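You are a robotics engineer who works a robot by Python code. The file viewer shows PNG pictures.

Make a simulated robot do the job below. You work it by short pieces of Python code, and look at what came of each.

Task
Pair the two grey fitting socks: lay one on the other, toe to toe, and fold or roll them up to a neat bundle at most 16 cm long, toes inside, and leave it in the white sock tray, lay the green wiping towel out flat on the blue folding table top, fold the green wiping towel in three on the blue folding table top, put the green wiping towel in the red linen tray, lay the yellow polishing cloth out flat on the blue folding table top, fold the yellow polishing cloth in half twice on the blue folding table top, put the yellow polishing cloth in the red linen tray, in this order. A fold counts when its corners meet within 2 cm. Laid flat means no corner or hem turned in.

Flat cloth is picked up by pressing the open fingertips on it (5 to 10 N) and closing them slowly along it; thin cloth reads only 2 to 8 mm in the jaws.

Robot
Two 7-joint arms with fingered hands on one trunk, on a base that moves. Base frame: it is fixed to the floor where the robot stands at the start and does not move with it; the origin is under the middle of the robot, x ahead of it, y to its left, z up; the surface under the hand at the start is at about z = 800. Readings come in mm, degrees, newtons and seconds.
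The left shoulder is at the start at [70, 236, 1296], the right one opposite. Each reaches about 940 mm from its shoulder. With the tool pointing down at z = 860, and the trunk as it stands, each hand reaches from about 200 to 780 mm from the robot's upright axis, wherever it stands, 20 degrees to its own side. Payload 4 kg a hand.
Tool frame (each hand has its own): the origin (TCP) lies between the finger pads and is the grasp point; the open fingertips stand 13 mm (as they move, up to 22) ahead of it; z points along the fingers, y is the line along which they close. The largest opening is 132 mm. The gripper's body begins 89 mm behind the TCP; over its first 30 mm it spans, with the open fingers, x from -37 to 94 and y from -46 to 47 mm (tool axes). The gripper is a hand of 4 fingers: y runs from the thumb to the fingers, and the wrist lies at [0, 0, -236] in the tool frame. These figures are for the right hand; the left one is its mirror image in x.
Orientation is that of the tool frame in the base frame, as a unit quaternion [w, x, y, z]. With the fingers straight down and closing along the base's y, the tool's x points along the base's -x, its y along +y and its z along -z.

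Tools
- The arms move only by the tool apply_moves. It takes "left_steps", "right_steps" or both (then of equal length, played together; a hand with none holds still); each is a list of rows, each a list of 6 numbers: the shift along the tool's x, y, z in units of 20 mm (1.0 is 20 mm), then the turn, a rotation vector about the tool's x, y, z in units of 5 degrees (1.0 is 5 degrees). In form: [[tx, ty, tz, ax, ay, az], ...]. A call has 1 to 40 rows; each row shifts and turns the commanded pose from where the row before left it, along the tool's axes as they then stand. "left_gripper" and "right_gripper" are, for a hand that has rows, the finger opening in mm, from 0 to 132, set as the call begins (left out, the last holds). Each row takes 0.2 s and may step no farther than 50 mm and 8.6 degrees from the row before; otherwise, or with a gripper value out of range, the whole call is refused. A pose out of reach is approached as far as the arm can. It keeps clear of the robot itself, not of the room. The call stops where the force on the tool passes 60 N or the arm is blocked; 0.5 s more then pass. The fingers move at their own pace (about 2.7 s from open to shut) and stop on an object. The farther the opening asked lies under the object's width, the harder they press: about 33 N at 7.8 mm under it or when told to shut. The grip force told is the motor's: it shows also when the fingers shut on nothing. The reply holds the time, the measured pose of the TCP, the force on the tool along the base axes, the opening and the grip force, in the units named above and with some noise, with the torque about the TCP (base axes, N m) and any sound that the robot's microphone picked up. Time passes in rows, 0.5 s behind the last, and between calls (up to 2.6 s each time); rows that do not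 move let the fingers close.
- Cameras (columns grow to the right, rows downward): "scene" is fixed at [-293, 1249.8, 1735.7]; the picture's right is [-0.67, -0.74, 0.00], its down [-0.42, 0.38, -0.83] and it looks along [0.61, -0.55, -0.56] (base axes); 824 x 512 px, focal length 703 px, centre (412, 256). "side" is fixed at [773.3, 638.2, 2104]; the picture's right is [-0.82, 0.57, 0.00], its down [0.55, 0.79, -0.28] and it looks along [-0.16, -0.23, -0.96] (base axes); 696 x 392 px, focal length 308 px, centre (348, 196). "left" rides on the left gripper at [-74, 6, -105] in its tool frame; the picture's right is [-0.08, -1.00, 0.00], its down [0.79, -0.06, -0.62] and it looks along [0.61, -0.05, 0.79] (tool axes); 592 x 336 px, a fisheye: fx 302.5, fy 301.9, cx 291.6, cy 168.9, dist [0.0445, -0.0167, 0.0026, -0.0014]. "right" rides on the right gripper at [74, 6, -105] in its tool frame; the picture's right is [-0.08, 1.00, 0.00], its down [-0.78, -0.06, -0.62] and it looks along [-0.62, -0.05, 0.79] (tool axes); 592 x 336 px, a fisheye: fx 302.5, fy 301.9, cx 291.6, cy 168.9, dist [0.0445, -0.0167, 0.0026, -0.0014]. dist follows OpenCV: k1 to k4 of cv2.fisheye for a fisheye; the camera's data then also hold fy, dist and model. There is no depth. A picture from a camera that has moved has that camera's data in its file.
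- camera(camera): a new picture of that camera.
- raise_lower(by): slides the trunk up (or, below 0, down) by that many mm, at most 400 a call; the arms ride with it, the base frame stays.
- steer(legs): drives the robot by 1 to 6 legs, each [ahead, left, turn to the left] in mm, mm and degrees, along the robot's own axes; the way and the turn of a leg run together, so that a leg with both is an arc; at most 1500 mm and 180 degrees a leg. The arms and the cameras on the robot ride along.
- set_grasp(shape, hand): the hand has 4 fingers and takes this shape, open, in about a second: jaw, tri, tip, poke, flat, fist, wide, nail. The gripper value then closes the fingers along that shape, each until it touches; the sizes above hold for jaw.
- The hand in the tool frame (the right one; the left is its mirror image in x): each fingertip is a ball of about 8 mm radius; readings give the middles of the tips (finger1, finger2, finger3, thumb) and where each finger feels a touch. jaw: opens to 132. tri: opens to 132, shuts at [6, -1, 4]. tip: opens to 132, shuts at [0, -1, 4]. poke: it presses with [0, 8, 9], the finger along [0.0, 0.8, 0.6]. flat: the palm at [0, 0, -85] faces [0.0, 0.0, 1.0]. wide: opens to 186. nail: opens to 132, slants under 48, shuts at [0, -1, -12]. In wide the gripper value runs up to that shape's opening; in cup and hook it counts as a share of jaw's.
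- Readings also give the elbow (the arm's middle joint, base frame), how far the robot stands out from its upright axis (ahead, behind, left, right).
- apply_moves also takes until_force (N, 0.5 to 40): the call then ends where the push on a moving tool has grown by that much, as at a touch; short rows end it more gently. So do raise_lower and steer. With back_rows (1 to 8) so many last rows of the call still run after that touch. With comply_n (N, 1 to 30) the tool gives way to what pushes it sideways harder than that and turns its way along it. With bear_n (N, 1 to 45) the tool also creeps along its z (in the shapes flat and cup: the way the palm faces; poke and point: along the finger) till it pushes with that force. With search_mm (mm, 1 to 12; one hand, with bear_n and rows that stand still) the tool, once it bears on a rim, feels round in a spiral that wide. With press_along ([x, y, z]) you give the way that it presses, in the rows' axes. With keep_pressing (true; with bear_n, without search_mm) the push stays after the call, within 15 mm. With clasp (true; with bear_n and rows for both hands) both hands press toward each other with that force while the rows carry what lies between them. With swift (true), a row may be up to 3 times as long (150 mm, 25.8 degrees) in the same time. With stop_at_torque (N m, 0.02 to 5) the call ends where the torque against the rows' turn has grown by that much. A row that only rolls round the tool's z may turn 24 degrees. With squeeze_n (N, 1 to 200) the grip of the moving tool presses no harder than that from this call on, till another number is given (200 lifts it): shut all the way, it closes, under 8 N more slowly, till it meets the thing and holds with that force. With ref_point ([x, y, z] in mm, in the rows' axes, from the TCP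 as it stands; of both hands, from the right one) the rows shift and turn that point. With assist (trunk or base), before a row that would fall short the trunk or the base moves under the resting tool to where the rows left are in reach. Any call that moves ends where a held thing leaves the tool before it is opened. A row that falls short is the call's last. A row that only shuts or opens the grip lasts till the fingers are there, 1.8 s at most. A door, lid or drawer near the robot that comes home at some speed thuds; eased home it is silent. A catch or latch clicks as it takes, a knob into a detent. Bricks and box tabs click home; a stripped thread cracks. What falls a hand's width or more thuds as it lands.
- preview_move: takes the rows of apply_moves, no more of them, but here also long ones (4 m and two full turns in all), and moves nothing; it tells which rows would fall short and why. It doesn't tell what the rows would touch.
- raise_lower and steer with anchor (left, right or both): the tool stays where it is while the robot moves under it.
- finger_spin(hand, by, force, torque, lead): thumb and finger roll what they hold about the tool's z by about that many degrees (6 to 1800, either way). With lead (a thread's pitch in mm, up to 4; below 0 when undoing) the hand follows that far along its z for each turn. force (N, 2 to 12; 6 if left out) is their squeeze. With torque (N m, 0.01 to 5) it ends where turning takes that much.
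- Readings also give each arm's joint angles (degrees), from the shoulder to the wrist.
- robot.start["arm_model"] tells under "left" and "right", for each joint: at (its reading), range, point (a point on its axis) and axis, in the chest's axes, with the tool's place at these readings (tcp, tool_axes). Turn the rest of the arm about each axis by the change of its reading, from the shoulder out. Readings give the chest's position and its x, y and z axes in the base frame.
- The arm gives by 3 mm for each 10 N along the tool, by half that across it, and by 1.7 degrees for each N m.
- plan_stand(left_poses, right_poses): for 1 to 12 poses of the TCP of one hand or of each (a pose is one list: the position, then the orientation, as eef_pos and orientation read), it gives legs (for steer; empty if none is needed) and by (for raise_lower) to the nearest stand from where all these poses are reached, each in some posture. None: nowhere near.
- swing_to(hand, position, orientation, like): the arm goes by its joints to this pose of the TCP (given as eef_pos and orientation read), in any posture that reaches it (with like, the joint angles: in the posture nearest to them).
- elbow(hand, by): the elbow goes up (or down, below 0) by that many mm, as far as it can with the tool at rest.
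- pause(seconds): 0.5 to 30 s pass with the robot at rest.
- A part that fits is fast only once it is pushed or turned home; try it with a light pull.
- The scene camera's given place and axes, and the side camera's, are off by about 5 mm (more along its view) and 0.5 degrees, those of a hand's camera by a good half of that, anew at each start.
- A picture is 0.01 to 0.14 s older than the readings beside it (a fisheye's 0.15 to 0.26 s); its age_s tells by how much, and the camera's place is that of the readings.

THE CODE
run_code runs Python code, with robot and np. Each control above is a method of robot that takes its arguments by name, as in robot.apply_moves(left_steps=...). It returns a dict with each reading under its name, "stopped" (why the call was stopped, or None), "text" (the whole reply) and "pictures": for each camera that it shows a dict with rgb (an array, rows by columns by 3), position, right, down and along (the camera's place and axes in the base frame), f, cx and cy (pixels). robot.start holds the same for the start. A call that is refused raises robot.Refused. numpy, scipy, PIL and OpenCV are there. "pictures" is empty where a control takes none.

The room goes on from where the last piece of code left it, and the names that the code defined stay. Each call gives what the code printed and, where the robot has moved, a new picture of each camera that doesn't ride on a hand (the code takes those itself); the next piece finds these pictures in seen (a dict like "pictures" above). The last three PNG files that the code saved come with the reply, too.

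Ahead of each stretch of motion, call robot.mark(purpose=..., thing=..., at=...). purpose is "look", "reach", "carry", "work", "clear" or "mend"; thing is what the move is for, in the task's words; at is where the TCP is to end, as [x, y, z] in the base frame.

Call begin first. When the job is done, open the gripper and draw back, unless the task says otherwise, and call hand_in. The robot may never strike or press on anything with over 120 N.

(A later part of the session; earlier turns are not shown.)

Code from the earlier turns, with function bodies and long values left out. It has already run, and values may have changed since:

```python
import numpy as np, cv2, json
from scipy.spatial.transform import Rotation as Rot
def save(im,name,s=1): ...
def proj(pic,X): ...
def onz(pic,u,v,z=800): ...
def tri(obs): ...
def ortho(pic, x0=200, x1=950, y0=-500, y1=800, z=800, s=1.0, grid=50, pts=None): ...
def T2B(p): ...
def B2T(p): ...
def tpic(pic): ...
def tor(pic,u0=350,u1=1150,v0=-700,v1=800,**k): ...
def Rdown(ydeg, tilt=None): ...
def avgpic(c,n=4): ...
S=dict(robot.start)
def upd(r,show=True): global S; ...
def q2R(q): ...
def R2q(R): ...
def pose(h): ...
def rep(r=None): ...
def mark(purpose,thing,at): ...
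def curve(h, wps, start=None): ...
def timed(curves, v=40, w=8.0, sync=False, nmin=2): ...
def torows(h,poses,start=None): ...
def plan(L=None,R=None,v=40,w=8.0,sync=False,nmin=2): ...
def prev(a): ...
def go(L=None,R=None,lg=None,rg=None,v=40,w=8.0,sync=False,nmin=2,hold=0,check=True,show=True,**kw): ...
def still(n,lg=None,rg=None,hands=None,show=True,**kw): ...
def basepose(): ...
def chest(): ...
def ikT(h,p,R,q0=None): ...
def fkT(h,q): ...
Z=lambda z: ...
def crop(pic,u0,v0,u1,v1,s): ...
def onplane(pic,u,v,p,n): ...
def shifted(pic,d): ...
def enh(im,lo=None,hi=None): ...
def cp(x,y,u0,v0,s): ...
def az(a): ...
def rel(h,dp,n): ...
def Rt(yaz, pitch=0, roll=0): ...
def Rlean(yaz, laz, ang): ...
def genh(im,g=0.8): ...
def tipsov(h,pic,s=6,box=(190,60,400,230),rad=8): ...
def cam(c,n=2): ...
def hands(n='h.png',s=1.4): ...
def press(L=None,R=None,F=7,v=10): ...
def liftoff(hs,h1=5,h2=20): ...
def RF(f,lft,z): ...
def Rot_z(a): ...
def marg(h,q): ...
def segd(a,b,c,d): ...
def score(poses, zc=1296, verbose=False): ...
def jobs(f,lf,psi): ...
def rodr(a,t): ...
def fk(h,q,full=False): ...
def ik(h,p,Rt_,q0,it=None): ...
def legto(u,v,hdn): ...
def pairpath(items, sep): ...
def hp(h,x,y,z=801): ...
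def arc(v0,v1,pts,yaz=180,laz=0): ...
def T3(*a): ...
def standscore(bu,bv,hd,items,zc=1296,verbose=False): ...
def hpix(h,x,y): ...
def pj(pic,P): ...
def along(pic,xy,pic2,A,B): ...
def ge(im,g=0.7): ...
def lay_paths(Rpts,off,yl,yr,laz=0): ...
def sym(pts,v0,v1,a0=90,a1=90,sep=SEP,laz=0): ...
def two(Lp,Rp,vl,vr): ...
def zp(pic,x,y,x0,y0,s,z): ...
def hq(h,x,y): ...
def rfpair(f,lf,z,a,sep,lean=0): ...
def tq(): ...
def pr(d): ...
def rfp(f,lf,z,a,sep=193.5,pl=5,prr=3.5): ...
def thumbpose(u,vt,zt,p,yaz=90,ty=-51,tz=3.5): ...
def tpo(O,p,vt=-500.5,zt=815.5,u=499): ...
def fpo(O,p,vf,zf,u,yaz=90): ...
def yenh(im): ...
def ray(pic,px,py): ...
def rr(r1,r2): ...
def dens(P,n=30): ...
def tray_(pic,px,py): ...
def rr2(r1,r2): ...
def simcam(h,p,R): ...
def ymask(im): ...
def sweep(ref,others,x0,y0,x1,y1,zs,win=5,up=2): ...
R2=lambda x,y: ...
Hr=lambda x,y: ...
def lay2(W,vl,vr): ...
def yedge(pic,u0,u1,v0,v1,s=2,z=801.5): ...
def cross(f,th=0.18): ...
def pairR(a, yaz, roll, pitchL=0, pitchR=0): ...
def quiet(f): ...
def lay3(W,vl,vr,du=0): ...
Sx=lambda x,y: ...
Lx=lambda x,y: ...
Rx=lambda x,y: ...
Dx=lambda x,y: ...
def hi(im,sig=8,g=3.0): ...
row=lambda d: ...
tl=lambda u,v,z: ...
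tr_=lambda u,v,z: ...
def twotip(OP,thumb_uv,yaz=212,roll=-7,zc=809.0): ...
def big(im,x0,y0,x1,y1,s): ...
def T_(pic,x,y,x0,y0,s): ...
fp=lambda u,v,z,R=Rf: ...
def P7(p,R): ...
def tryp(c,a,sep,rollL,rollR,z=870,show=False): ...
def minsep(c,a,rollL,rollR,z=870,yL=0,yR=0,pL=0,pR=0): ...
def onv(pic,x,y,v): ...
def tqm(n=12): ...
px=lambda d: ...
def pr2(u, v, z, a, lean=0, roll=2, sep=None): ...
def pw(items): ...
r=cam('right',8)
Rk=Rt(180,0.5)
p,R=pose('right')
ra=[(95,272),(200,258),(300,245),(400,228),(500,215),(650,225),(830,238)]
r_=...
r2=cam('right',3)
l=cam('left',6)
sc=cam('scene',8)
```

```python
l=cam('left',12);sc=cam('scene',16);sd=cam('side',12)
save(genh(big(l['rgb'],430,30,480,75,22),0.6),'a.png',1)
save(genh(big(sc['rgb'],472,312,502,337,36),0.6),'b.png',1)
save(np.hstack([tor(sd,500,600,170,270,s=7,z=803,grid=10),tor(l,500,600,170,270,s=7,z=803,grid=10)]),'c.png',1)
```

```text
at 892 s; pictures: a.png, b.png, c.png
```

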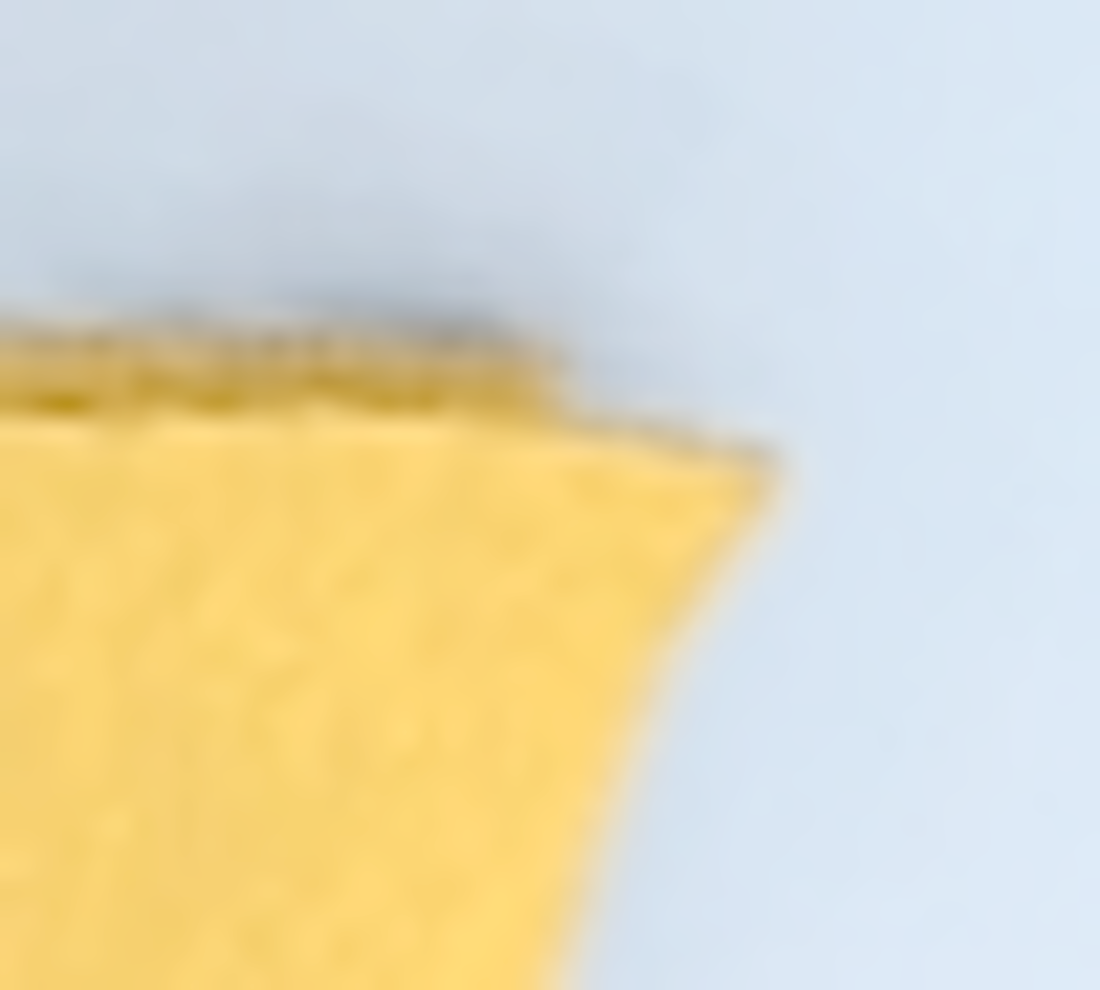

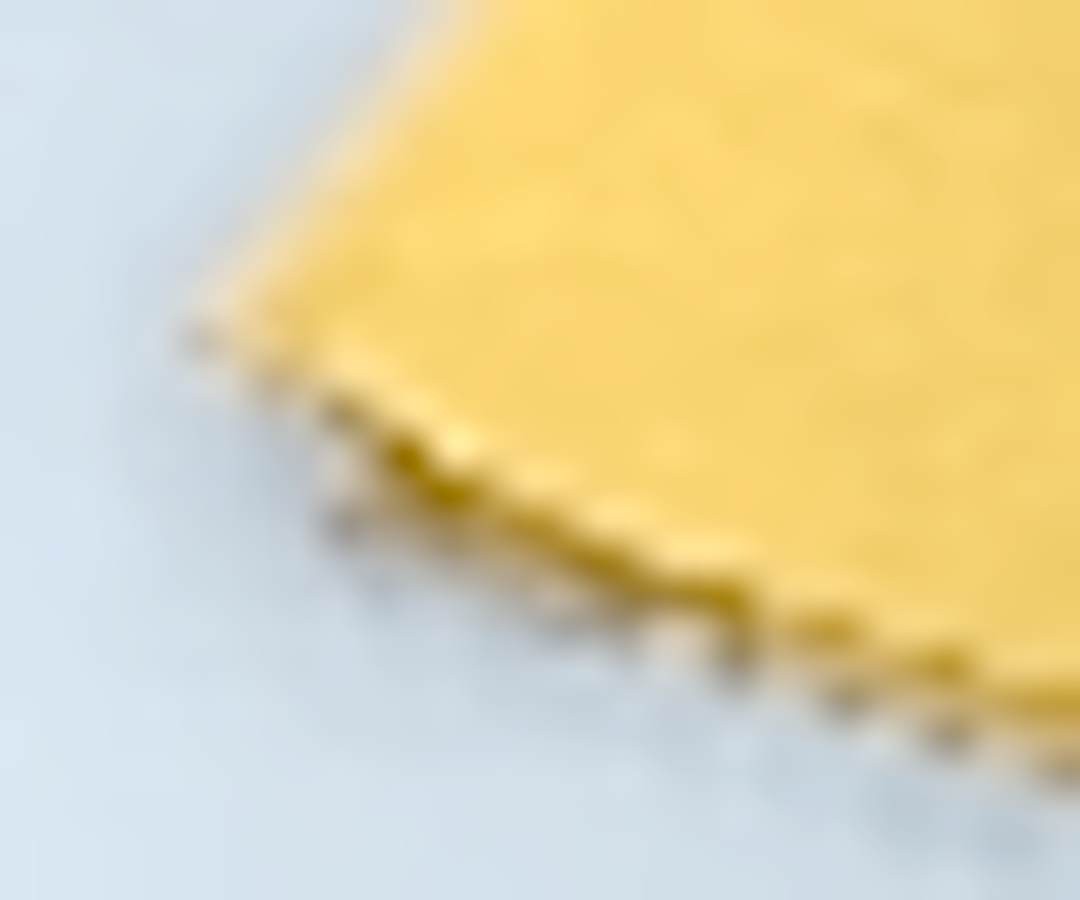

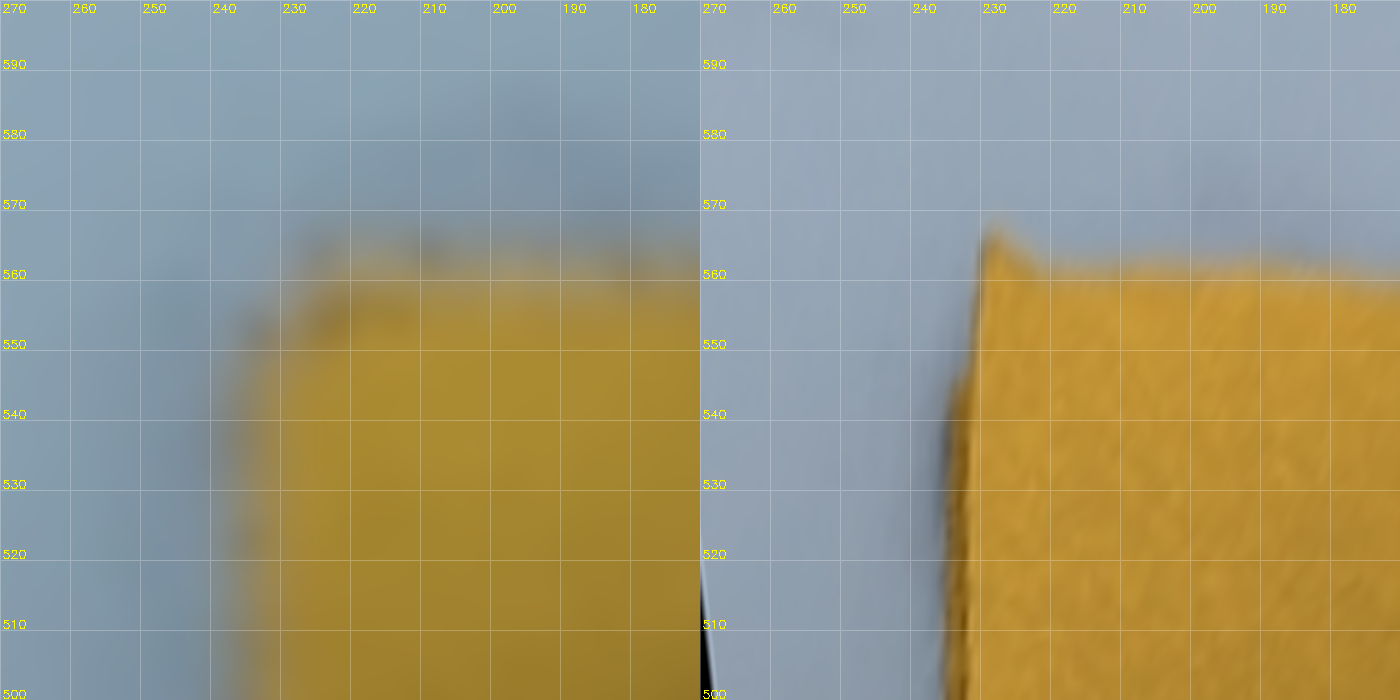

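```python
def th(u,v,z,R,op=75): return (np.array([u,v,z],float)-R@np.array([0,-(op/2+10),3.5]),R)
R50=Rlean(180,0,50)
mark('work','yellow polishing cloth',th(408,212,813,R50)[0])
Lw=[((368,208,826),Rlean(180,0,40)),th(419,212,840,R50)]
r_=go(L=Lw,lg=75,v=10,w=4,hold=2)
p,R=pose('left');print([(p+R@np.array(t)).round(1) for t in S['left_fingertips']])
l=cam('left',4)
save(genh(l['rgb'],0.8),'a.png',2.6)
```

```text
t 895.0 stopped: None
   > left_mean force: [0.24, 0.12, -0.03]
   > right_mean force: [0.03, -0.71, 6.88]
   > left joints allow a turn about the tool's z of: [220.0, -360.0]
   > stops so far: 1, the hardest at 92 N
  left [385.6 211.6 805.2] yaz 179.5 z [ 0.77 -0.   -0.64] F [-0.2  0.3  0.4] open 74.2 grip 0.2 q [70, 9, -125, 107, -77, -78, 21]
  right [494.9  96.3 816.3] yaz 180.0 z [-0. -0. -1.] F [-0.1 -1.   5.9] open 65.7 grip 0.0 q [85, 7, -118, 66, -62, 7, -28]
[array([360.3, 234.7, 767.8]), array([360.3, 212. , 767.6]), array([359.7, 188.7, 767.5]), array([419.4, 211.9, 838.8])]
at 895 s; pictures: scene, side, a.png
```

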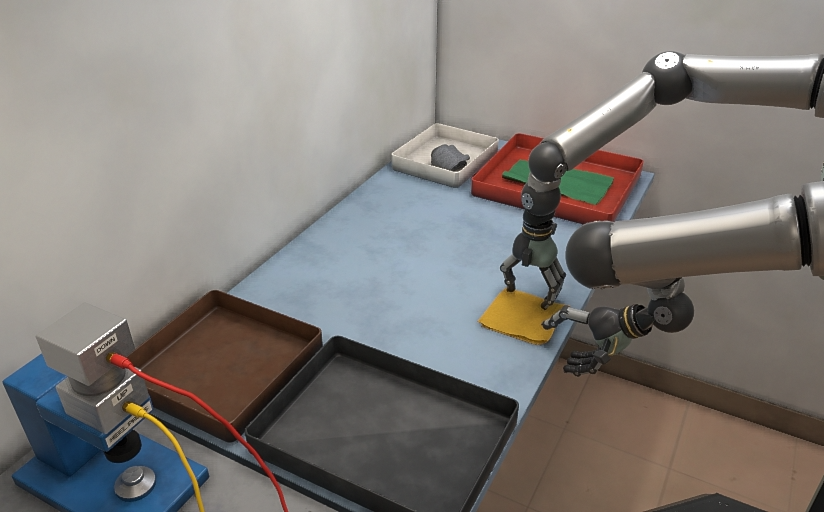

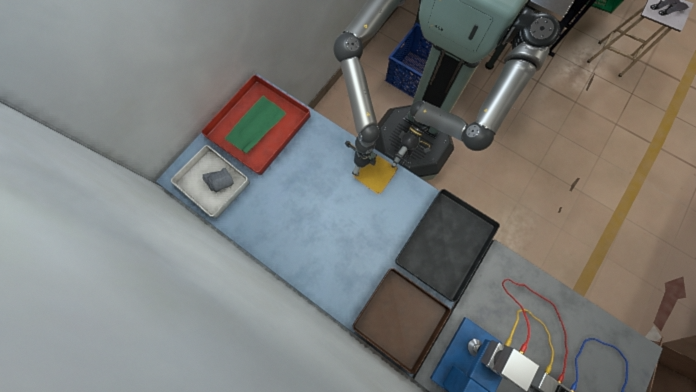

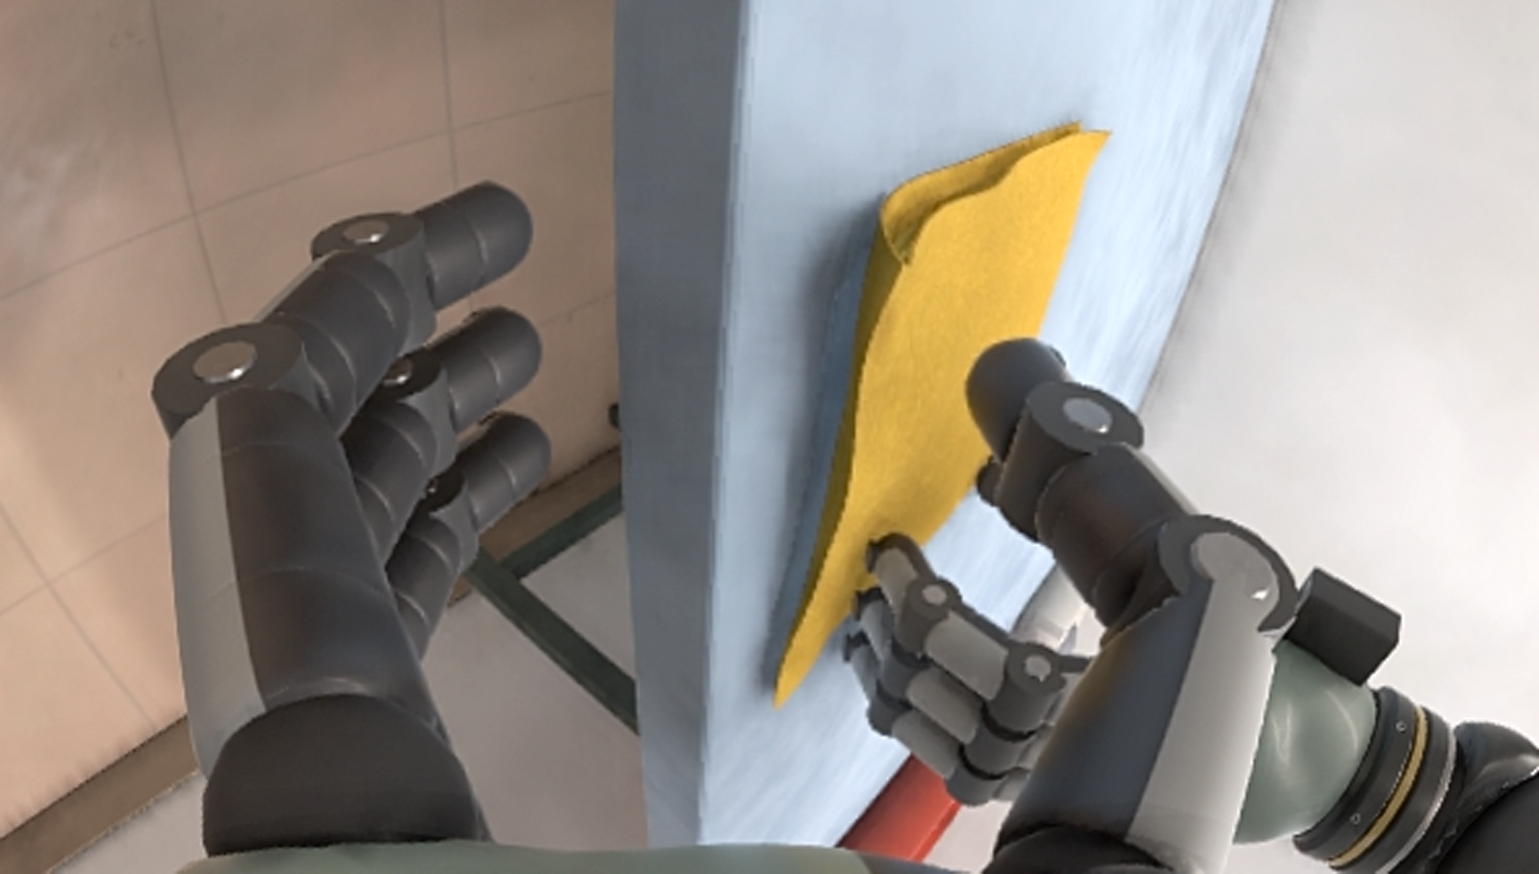

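```python
print('edge',zp(l,738,150,0,0,2.6,800),zp(l,718,500,0,0,2.6,800))
o,d=T_(l,617,300,0,0,2.6);print('lower edge z',(o+d*(384-o[0])/d[0]).round(1))
print('tip',rr2(T_(l,906,264,0,0,2.6),T_(sc,930,855,470,270,12)))
l1=l
r_=go(L=[th(416,212,827,R50),th(411,212,818,R50)],v=4,show=False)
r_=upd(robot.apply_moves(left_steps=rel('left',(-2,0,-9),6),until_force=4),True)
p,R=pose('left');print([(p+R@np.array(t)).round(1) for t in S['left_fingertips']])
l=cam('left',8);sc=cam('scene',12);sd=cam('side',8)
save(genh(big(l['rgb'],300,20,460,200,6),0.7),'a.png',1)
save(hi(big(sc['rgb'],470,280,570,350,12),24,2),'b.png',1)
save(np.hstack([tor(sd,500,600,170,270,s=7,z=803,grid=10),tor(sc,500,600,170,270,s=7,z=803,grid=10)]),'c.png',1)
```

```text
edge [388.1 250.9 800. ] [388.1 182.3 800. ]
lower edge z [384.  218.5 777.4]
tip (array([407. , 234.3, 819.7]), 1.5)
t 898.5 stopped: None
   > left joints allow a turn about the tool's z of: [220.0, -360.0]
   > stops so far: 1, the hardest at 92 N
  left [376.6 212.1 774.8] yaz 180.5 z [ 0.77 -0.   -0.64] F [-0.3 -0.5  1.6] open 75.1 grip 0.2 q [69, 8, -129, 104, -65, -80, 14]
  right [494.7  96.4 816.2] yaz 179.9 z [-0.01 -0.   -1.  ] F [ 0.6 -1.3  6.2] open 65.6 grip 0.0 q [85, 7, -118, 66, -62, 7, -28]
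[array([351.3, 234.8, 737. ]), array([351.5, 212.1, 737. ]), array([351. , 188.8, 737.2]), array([408.4, 212.3, 810. ])]
at 899 s; pictures: scene, side, a.png, b.png, c.png
```

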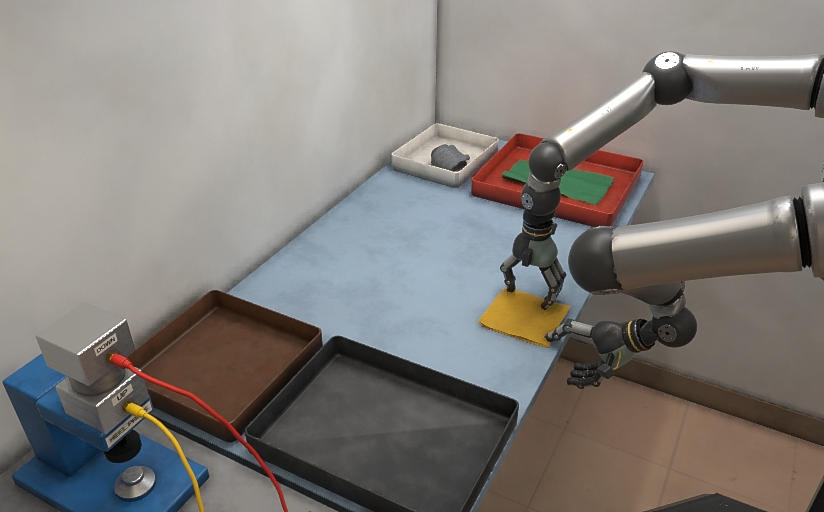

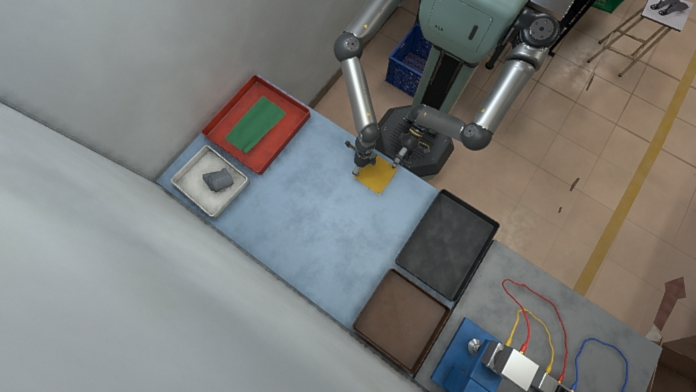

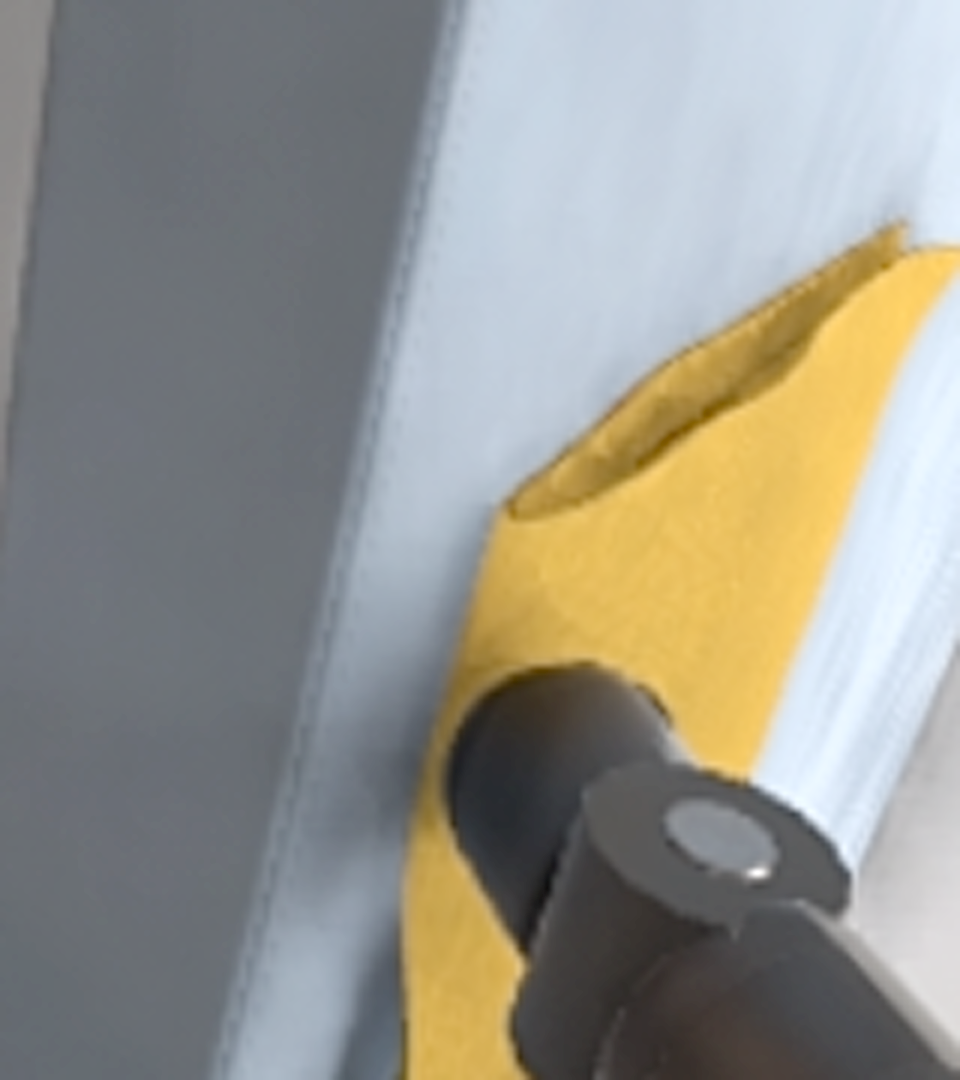

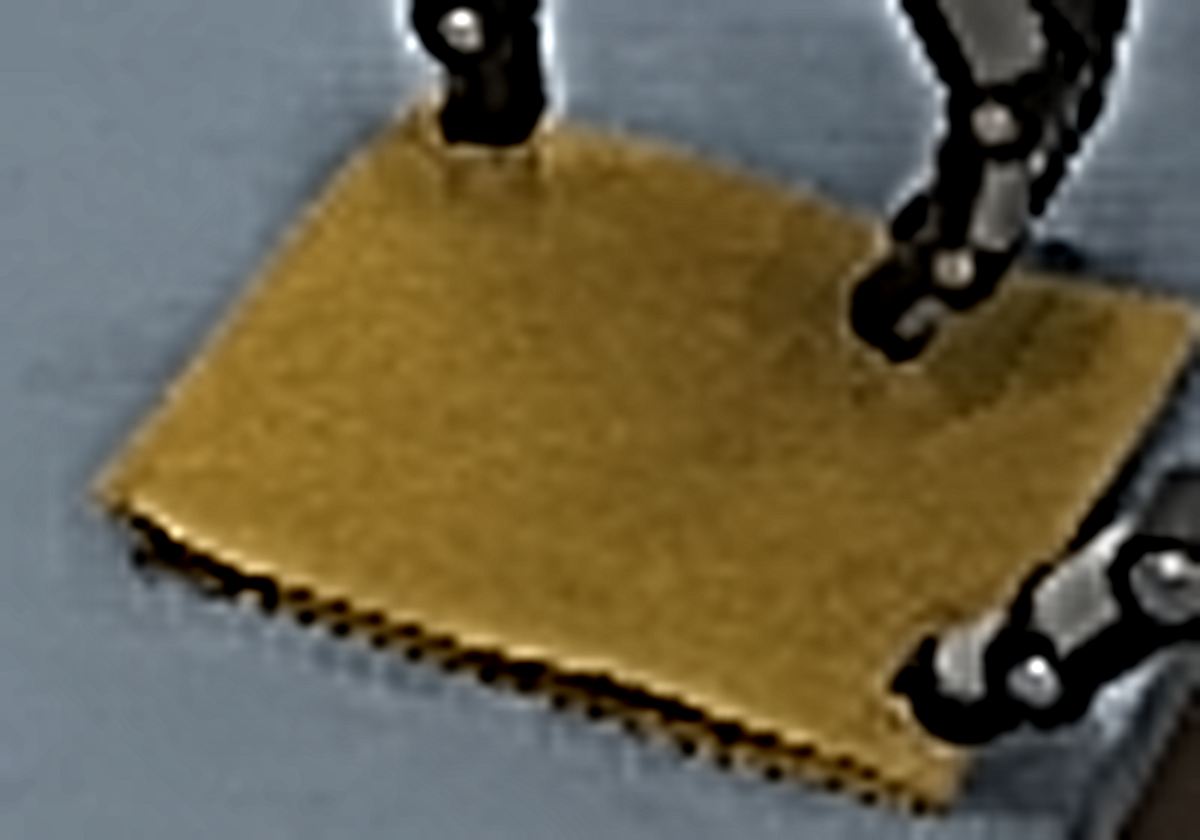

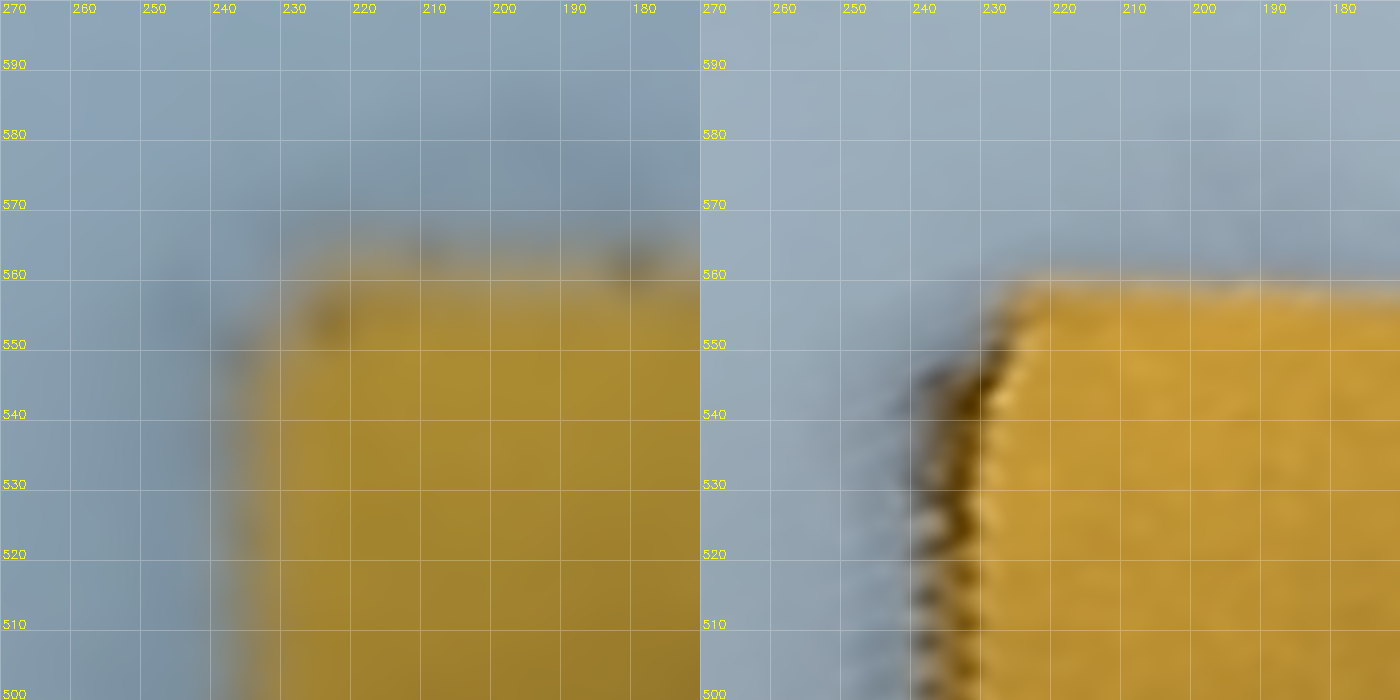

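```python
mark('reach','yellow polishing cloth',(408,104,798))
def Rp(lean,roll,side): 
    Ln=Rot.from_rotvec(np.cross([0,0,-1.],az(0))*np.radians(lean)).as_matrix()
    return Ln@Rlean(180,270 if side=='L' else 90,roll)
RL50=Rp(50,2,'L');RR50=Rp(50,2,'R')
pR,RRc=pose('right')
Rw=[(pR+Z(22),RRc),((455,96,862),Rlean(180,0,10)),((392,98,858),Rlean(180,0,28)),((370,100,822),Rp(44,2,'R')),th(416,102,836,RR50),th(438,103,832,RR50)]
Lw=[th(409,212,824,R50),th(420,211,833,RL50),th(438,209,832,RL50)]
a=plan(Lw,Rw,20,6);print(len(a['left_steps']),prev(a))
# finger clearance along the right path
p,R=pR.copy(),RRc.copy()
for row in a['right_steps']:
    p=p+R@np.array(row[:3])*20;R=R@Rot.from_rotvec(np.radians(5)*np.array(row[3:])).as_matrix()
    print((p+R@np.array([0,45.5,5])).round(0),(p+R@np.array([0,-47.5,3.5])).round(0))
```

```text
13 True
[449.  96. 821.] [542.  96. 822.]
[446.  96. 839.] [539.  96. 843.]
[431.  96. 847.] [523.  96. 858.]
[413.  96. 849.] [504.  96. 866.]
[395.  96. 845.] [484.  96. 871.]
[376.  97. 840.] [463.  97. 874.]
[359.  98. 835.] [442.  98. 876.]
[349.  98. 826.] [428.  98. 876.]
[342.  99. 808.] [415.  99. 866.]
[340. 100. 789.] [407. 100. 853.]
[351. 102. 769.] [412. 101. 839.]
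[370. 103. 761.] [428. 103. 833.]
[379. 103. 760.] [438. 103. 832.]
at 899 s; pictures: scene, side
```

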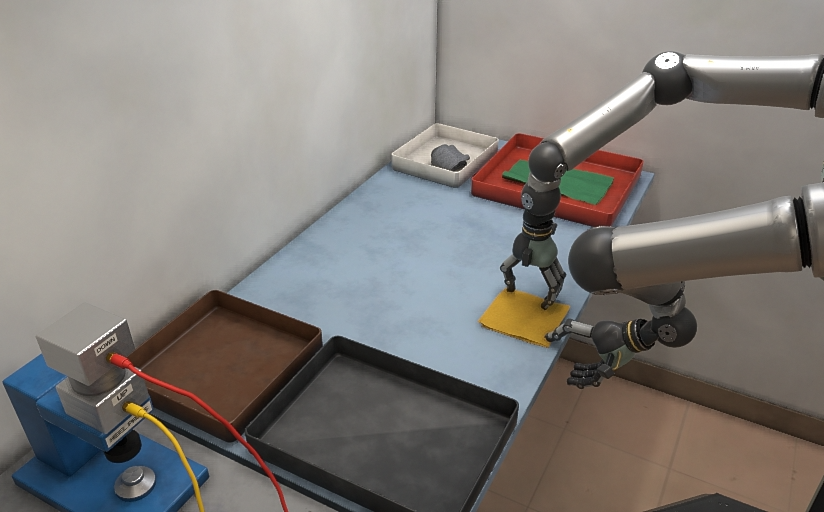

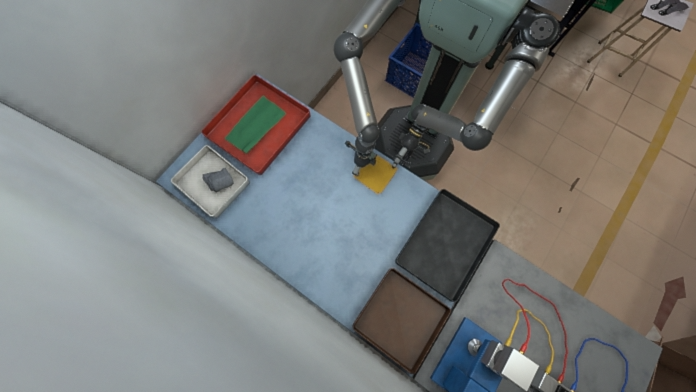

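```python
r_=upd(robot.apply_moves(left_steps=rel('left',Z(13),3),right_steps=rel('right',Z(22),3)),False)
r_=go(Lw[1:],Rw[1:],rg=75,v=17,w=6,hold=5)
l=cam('left',8);r=cam('right',8);sc=cam('scene',12);sd=cam('side',8)
save(genh(np.hstack([big(l['rgb'],260,20,480,300,3.4),big(r['rgb'],112,20,332,300,3.4)]),0.8),'a.png',1)
save(hi(big(sc['rgb'],470,270,580,350,12),24,2),'b.png',1)
save(np.hstack([tor(sd,380,600,60,270,s=3.8,z=803,grid=20),tor(sc,380,600,60,270,s=3.8,z=803,grid=20)]),'c.png',1)
```

```text
t 904.4 stopped: None
   > left_mean force: [-0.12, -0.12, -0.11]
   > right_mean force: [0.0, 0.08, -0.07]
   > left joints allow a turn about the tool's z of: [40.0, -360.0]
   > right joints allow a turn about the tool's z of: [360.0, -210.0]
   > stops so far: 1, the hardest at 92 N
  left [403.1 210.2 798.6] yaz 180.1 z [ 0.77 -0.03 -0.64] F [-0.6  0.5  0.3] open 74.4 grip 0.0 q [74, 16, -129, 109, -38, -77, -14]
  right [406.3 103.  798.8] yaz 180.1 z [ 0.77  0.04 -0.64] F [-0.9  0.1 -1.4] open 74.0 grip 0.0 q [79, 3, -136, 105, -62, -71, 20]
at 904 s; pictures: scene, side, a.png, b.png, c.png
```

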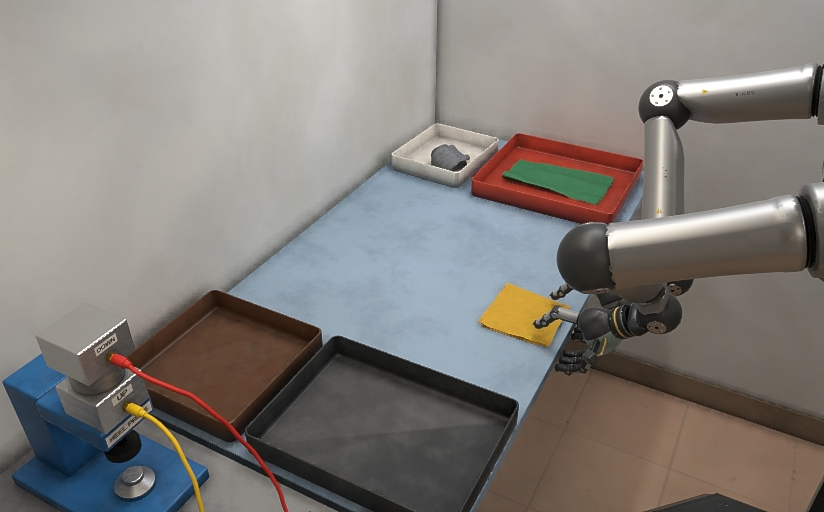

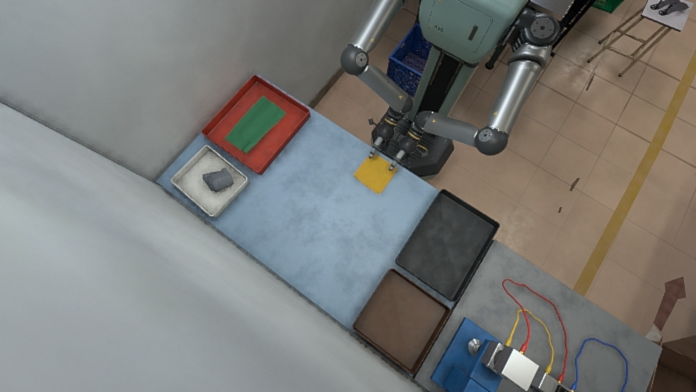

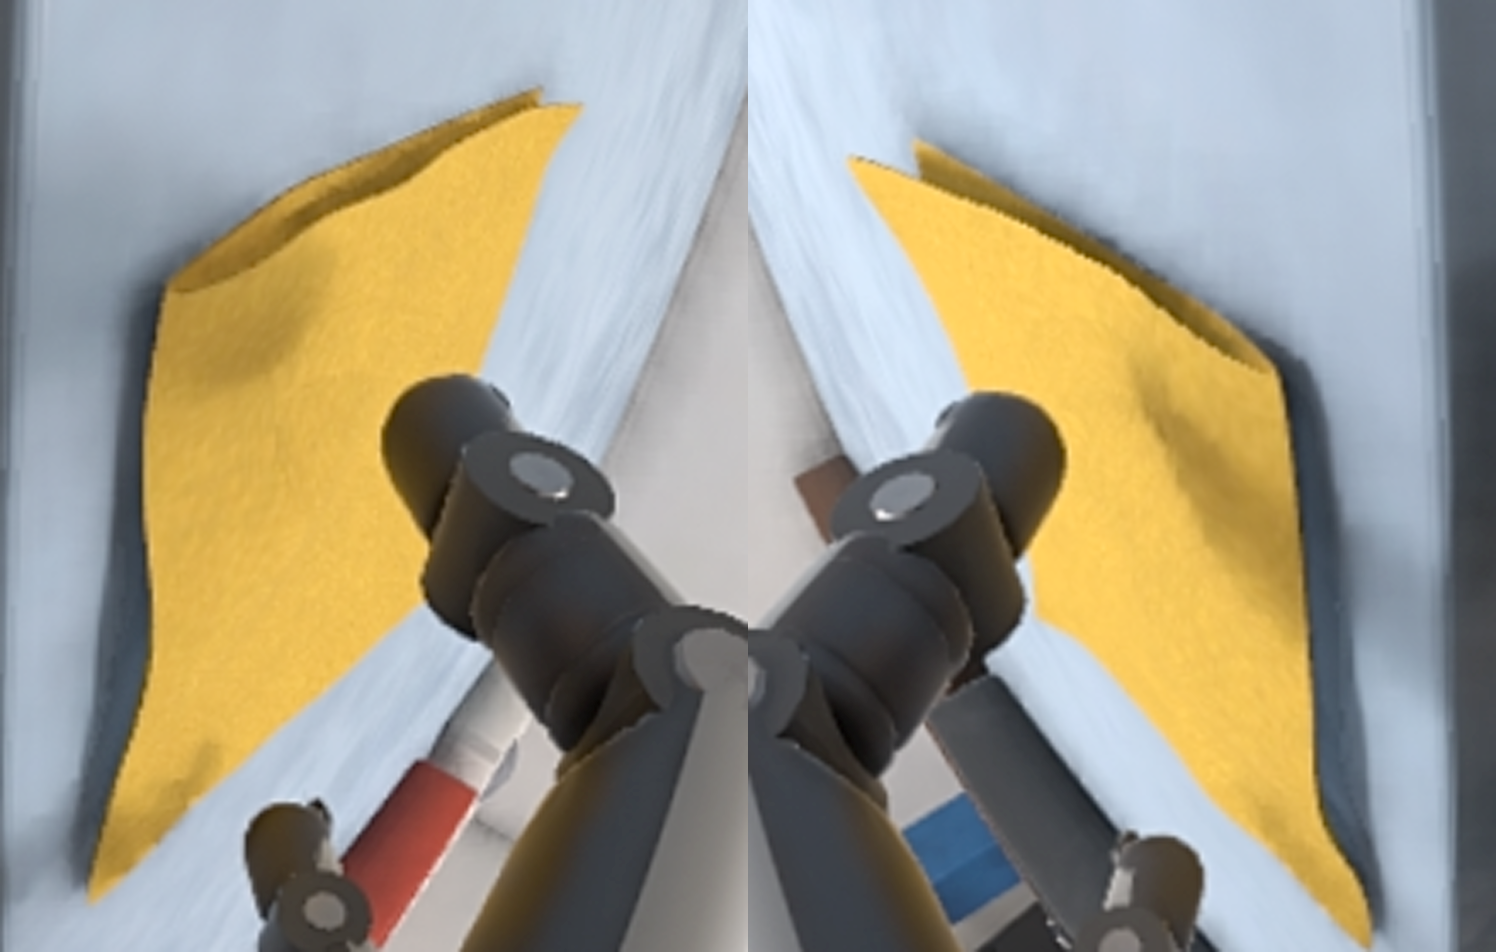

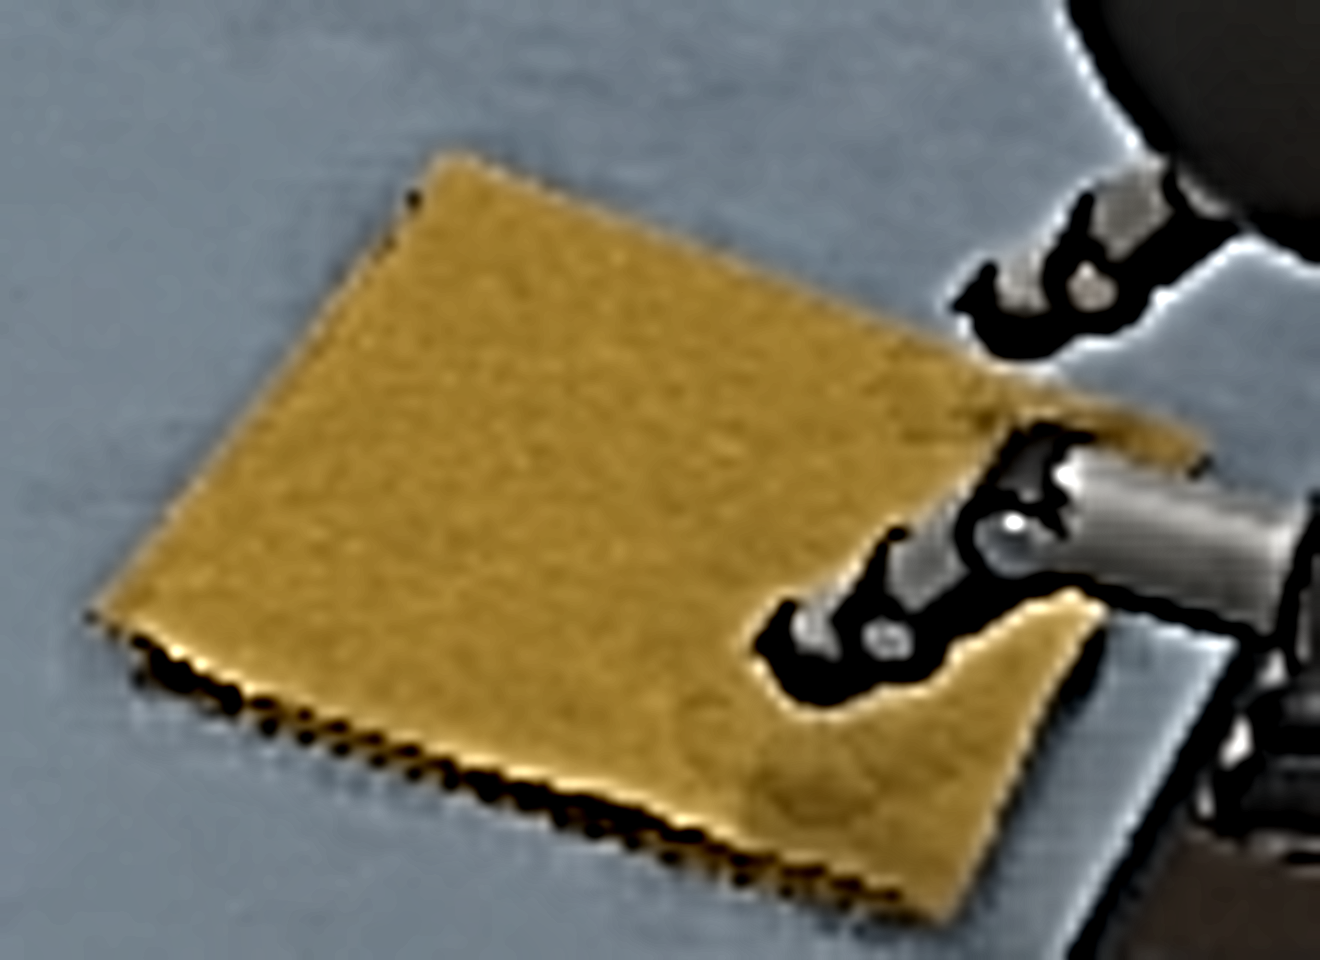

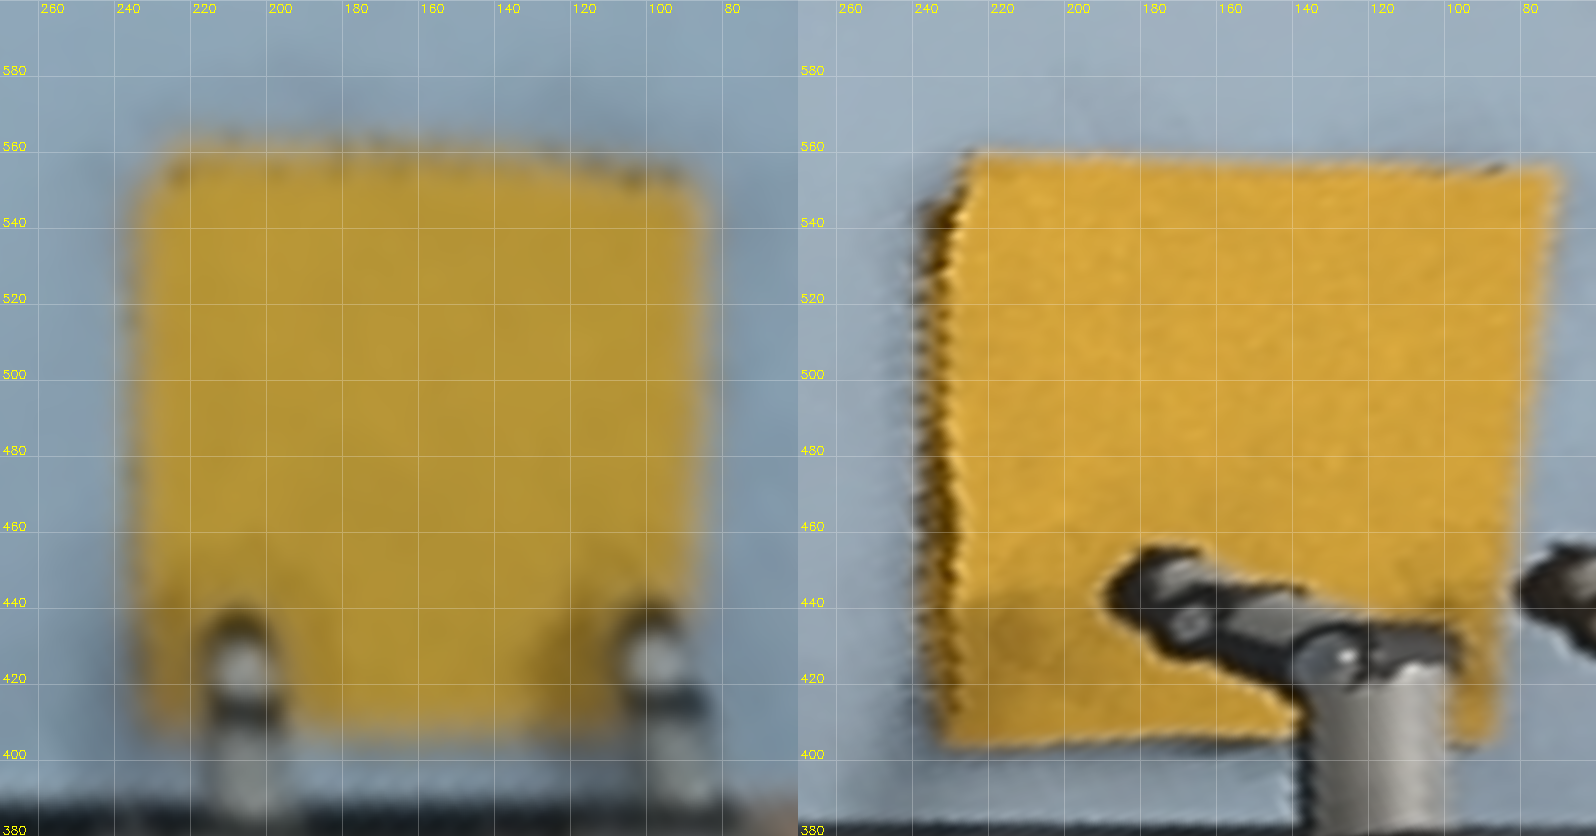

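```python
sc=cam('scene',30);l=cam('left',16);r=cam('right',10)
save(genh(big(l['rgb'],390,35,440,75,24),0.6),'a.png',1)
y=sc['rgb'].astype(np.float32);yy=(y[...,0]-y[...,2])
save(np.hstack([genh(big(sc['rgb'],472,312,496,337,32),0.6),np.repeat(np.clip((big(yy,472,312,496,337,32)+40)*1.3,0,255)[...,None],3,2).astype(np.uint8)]),'b.png',1)
```

```text
at 904 s; pictures: a.png, b.png
```

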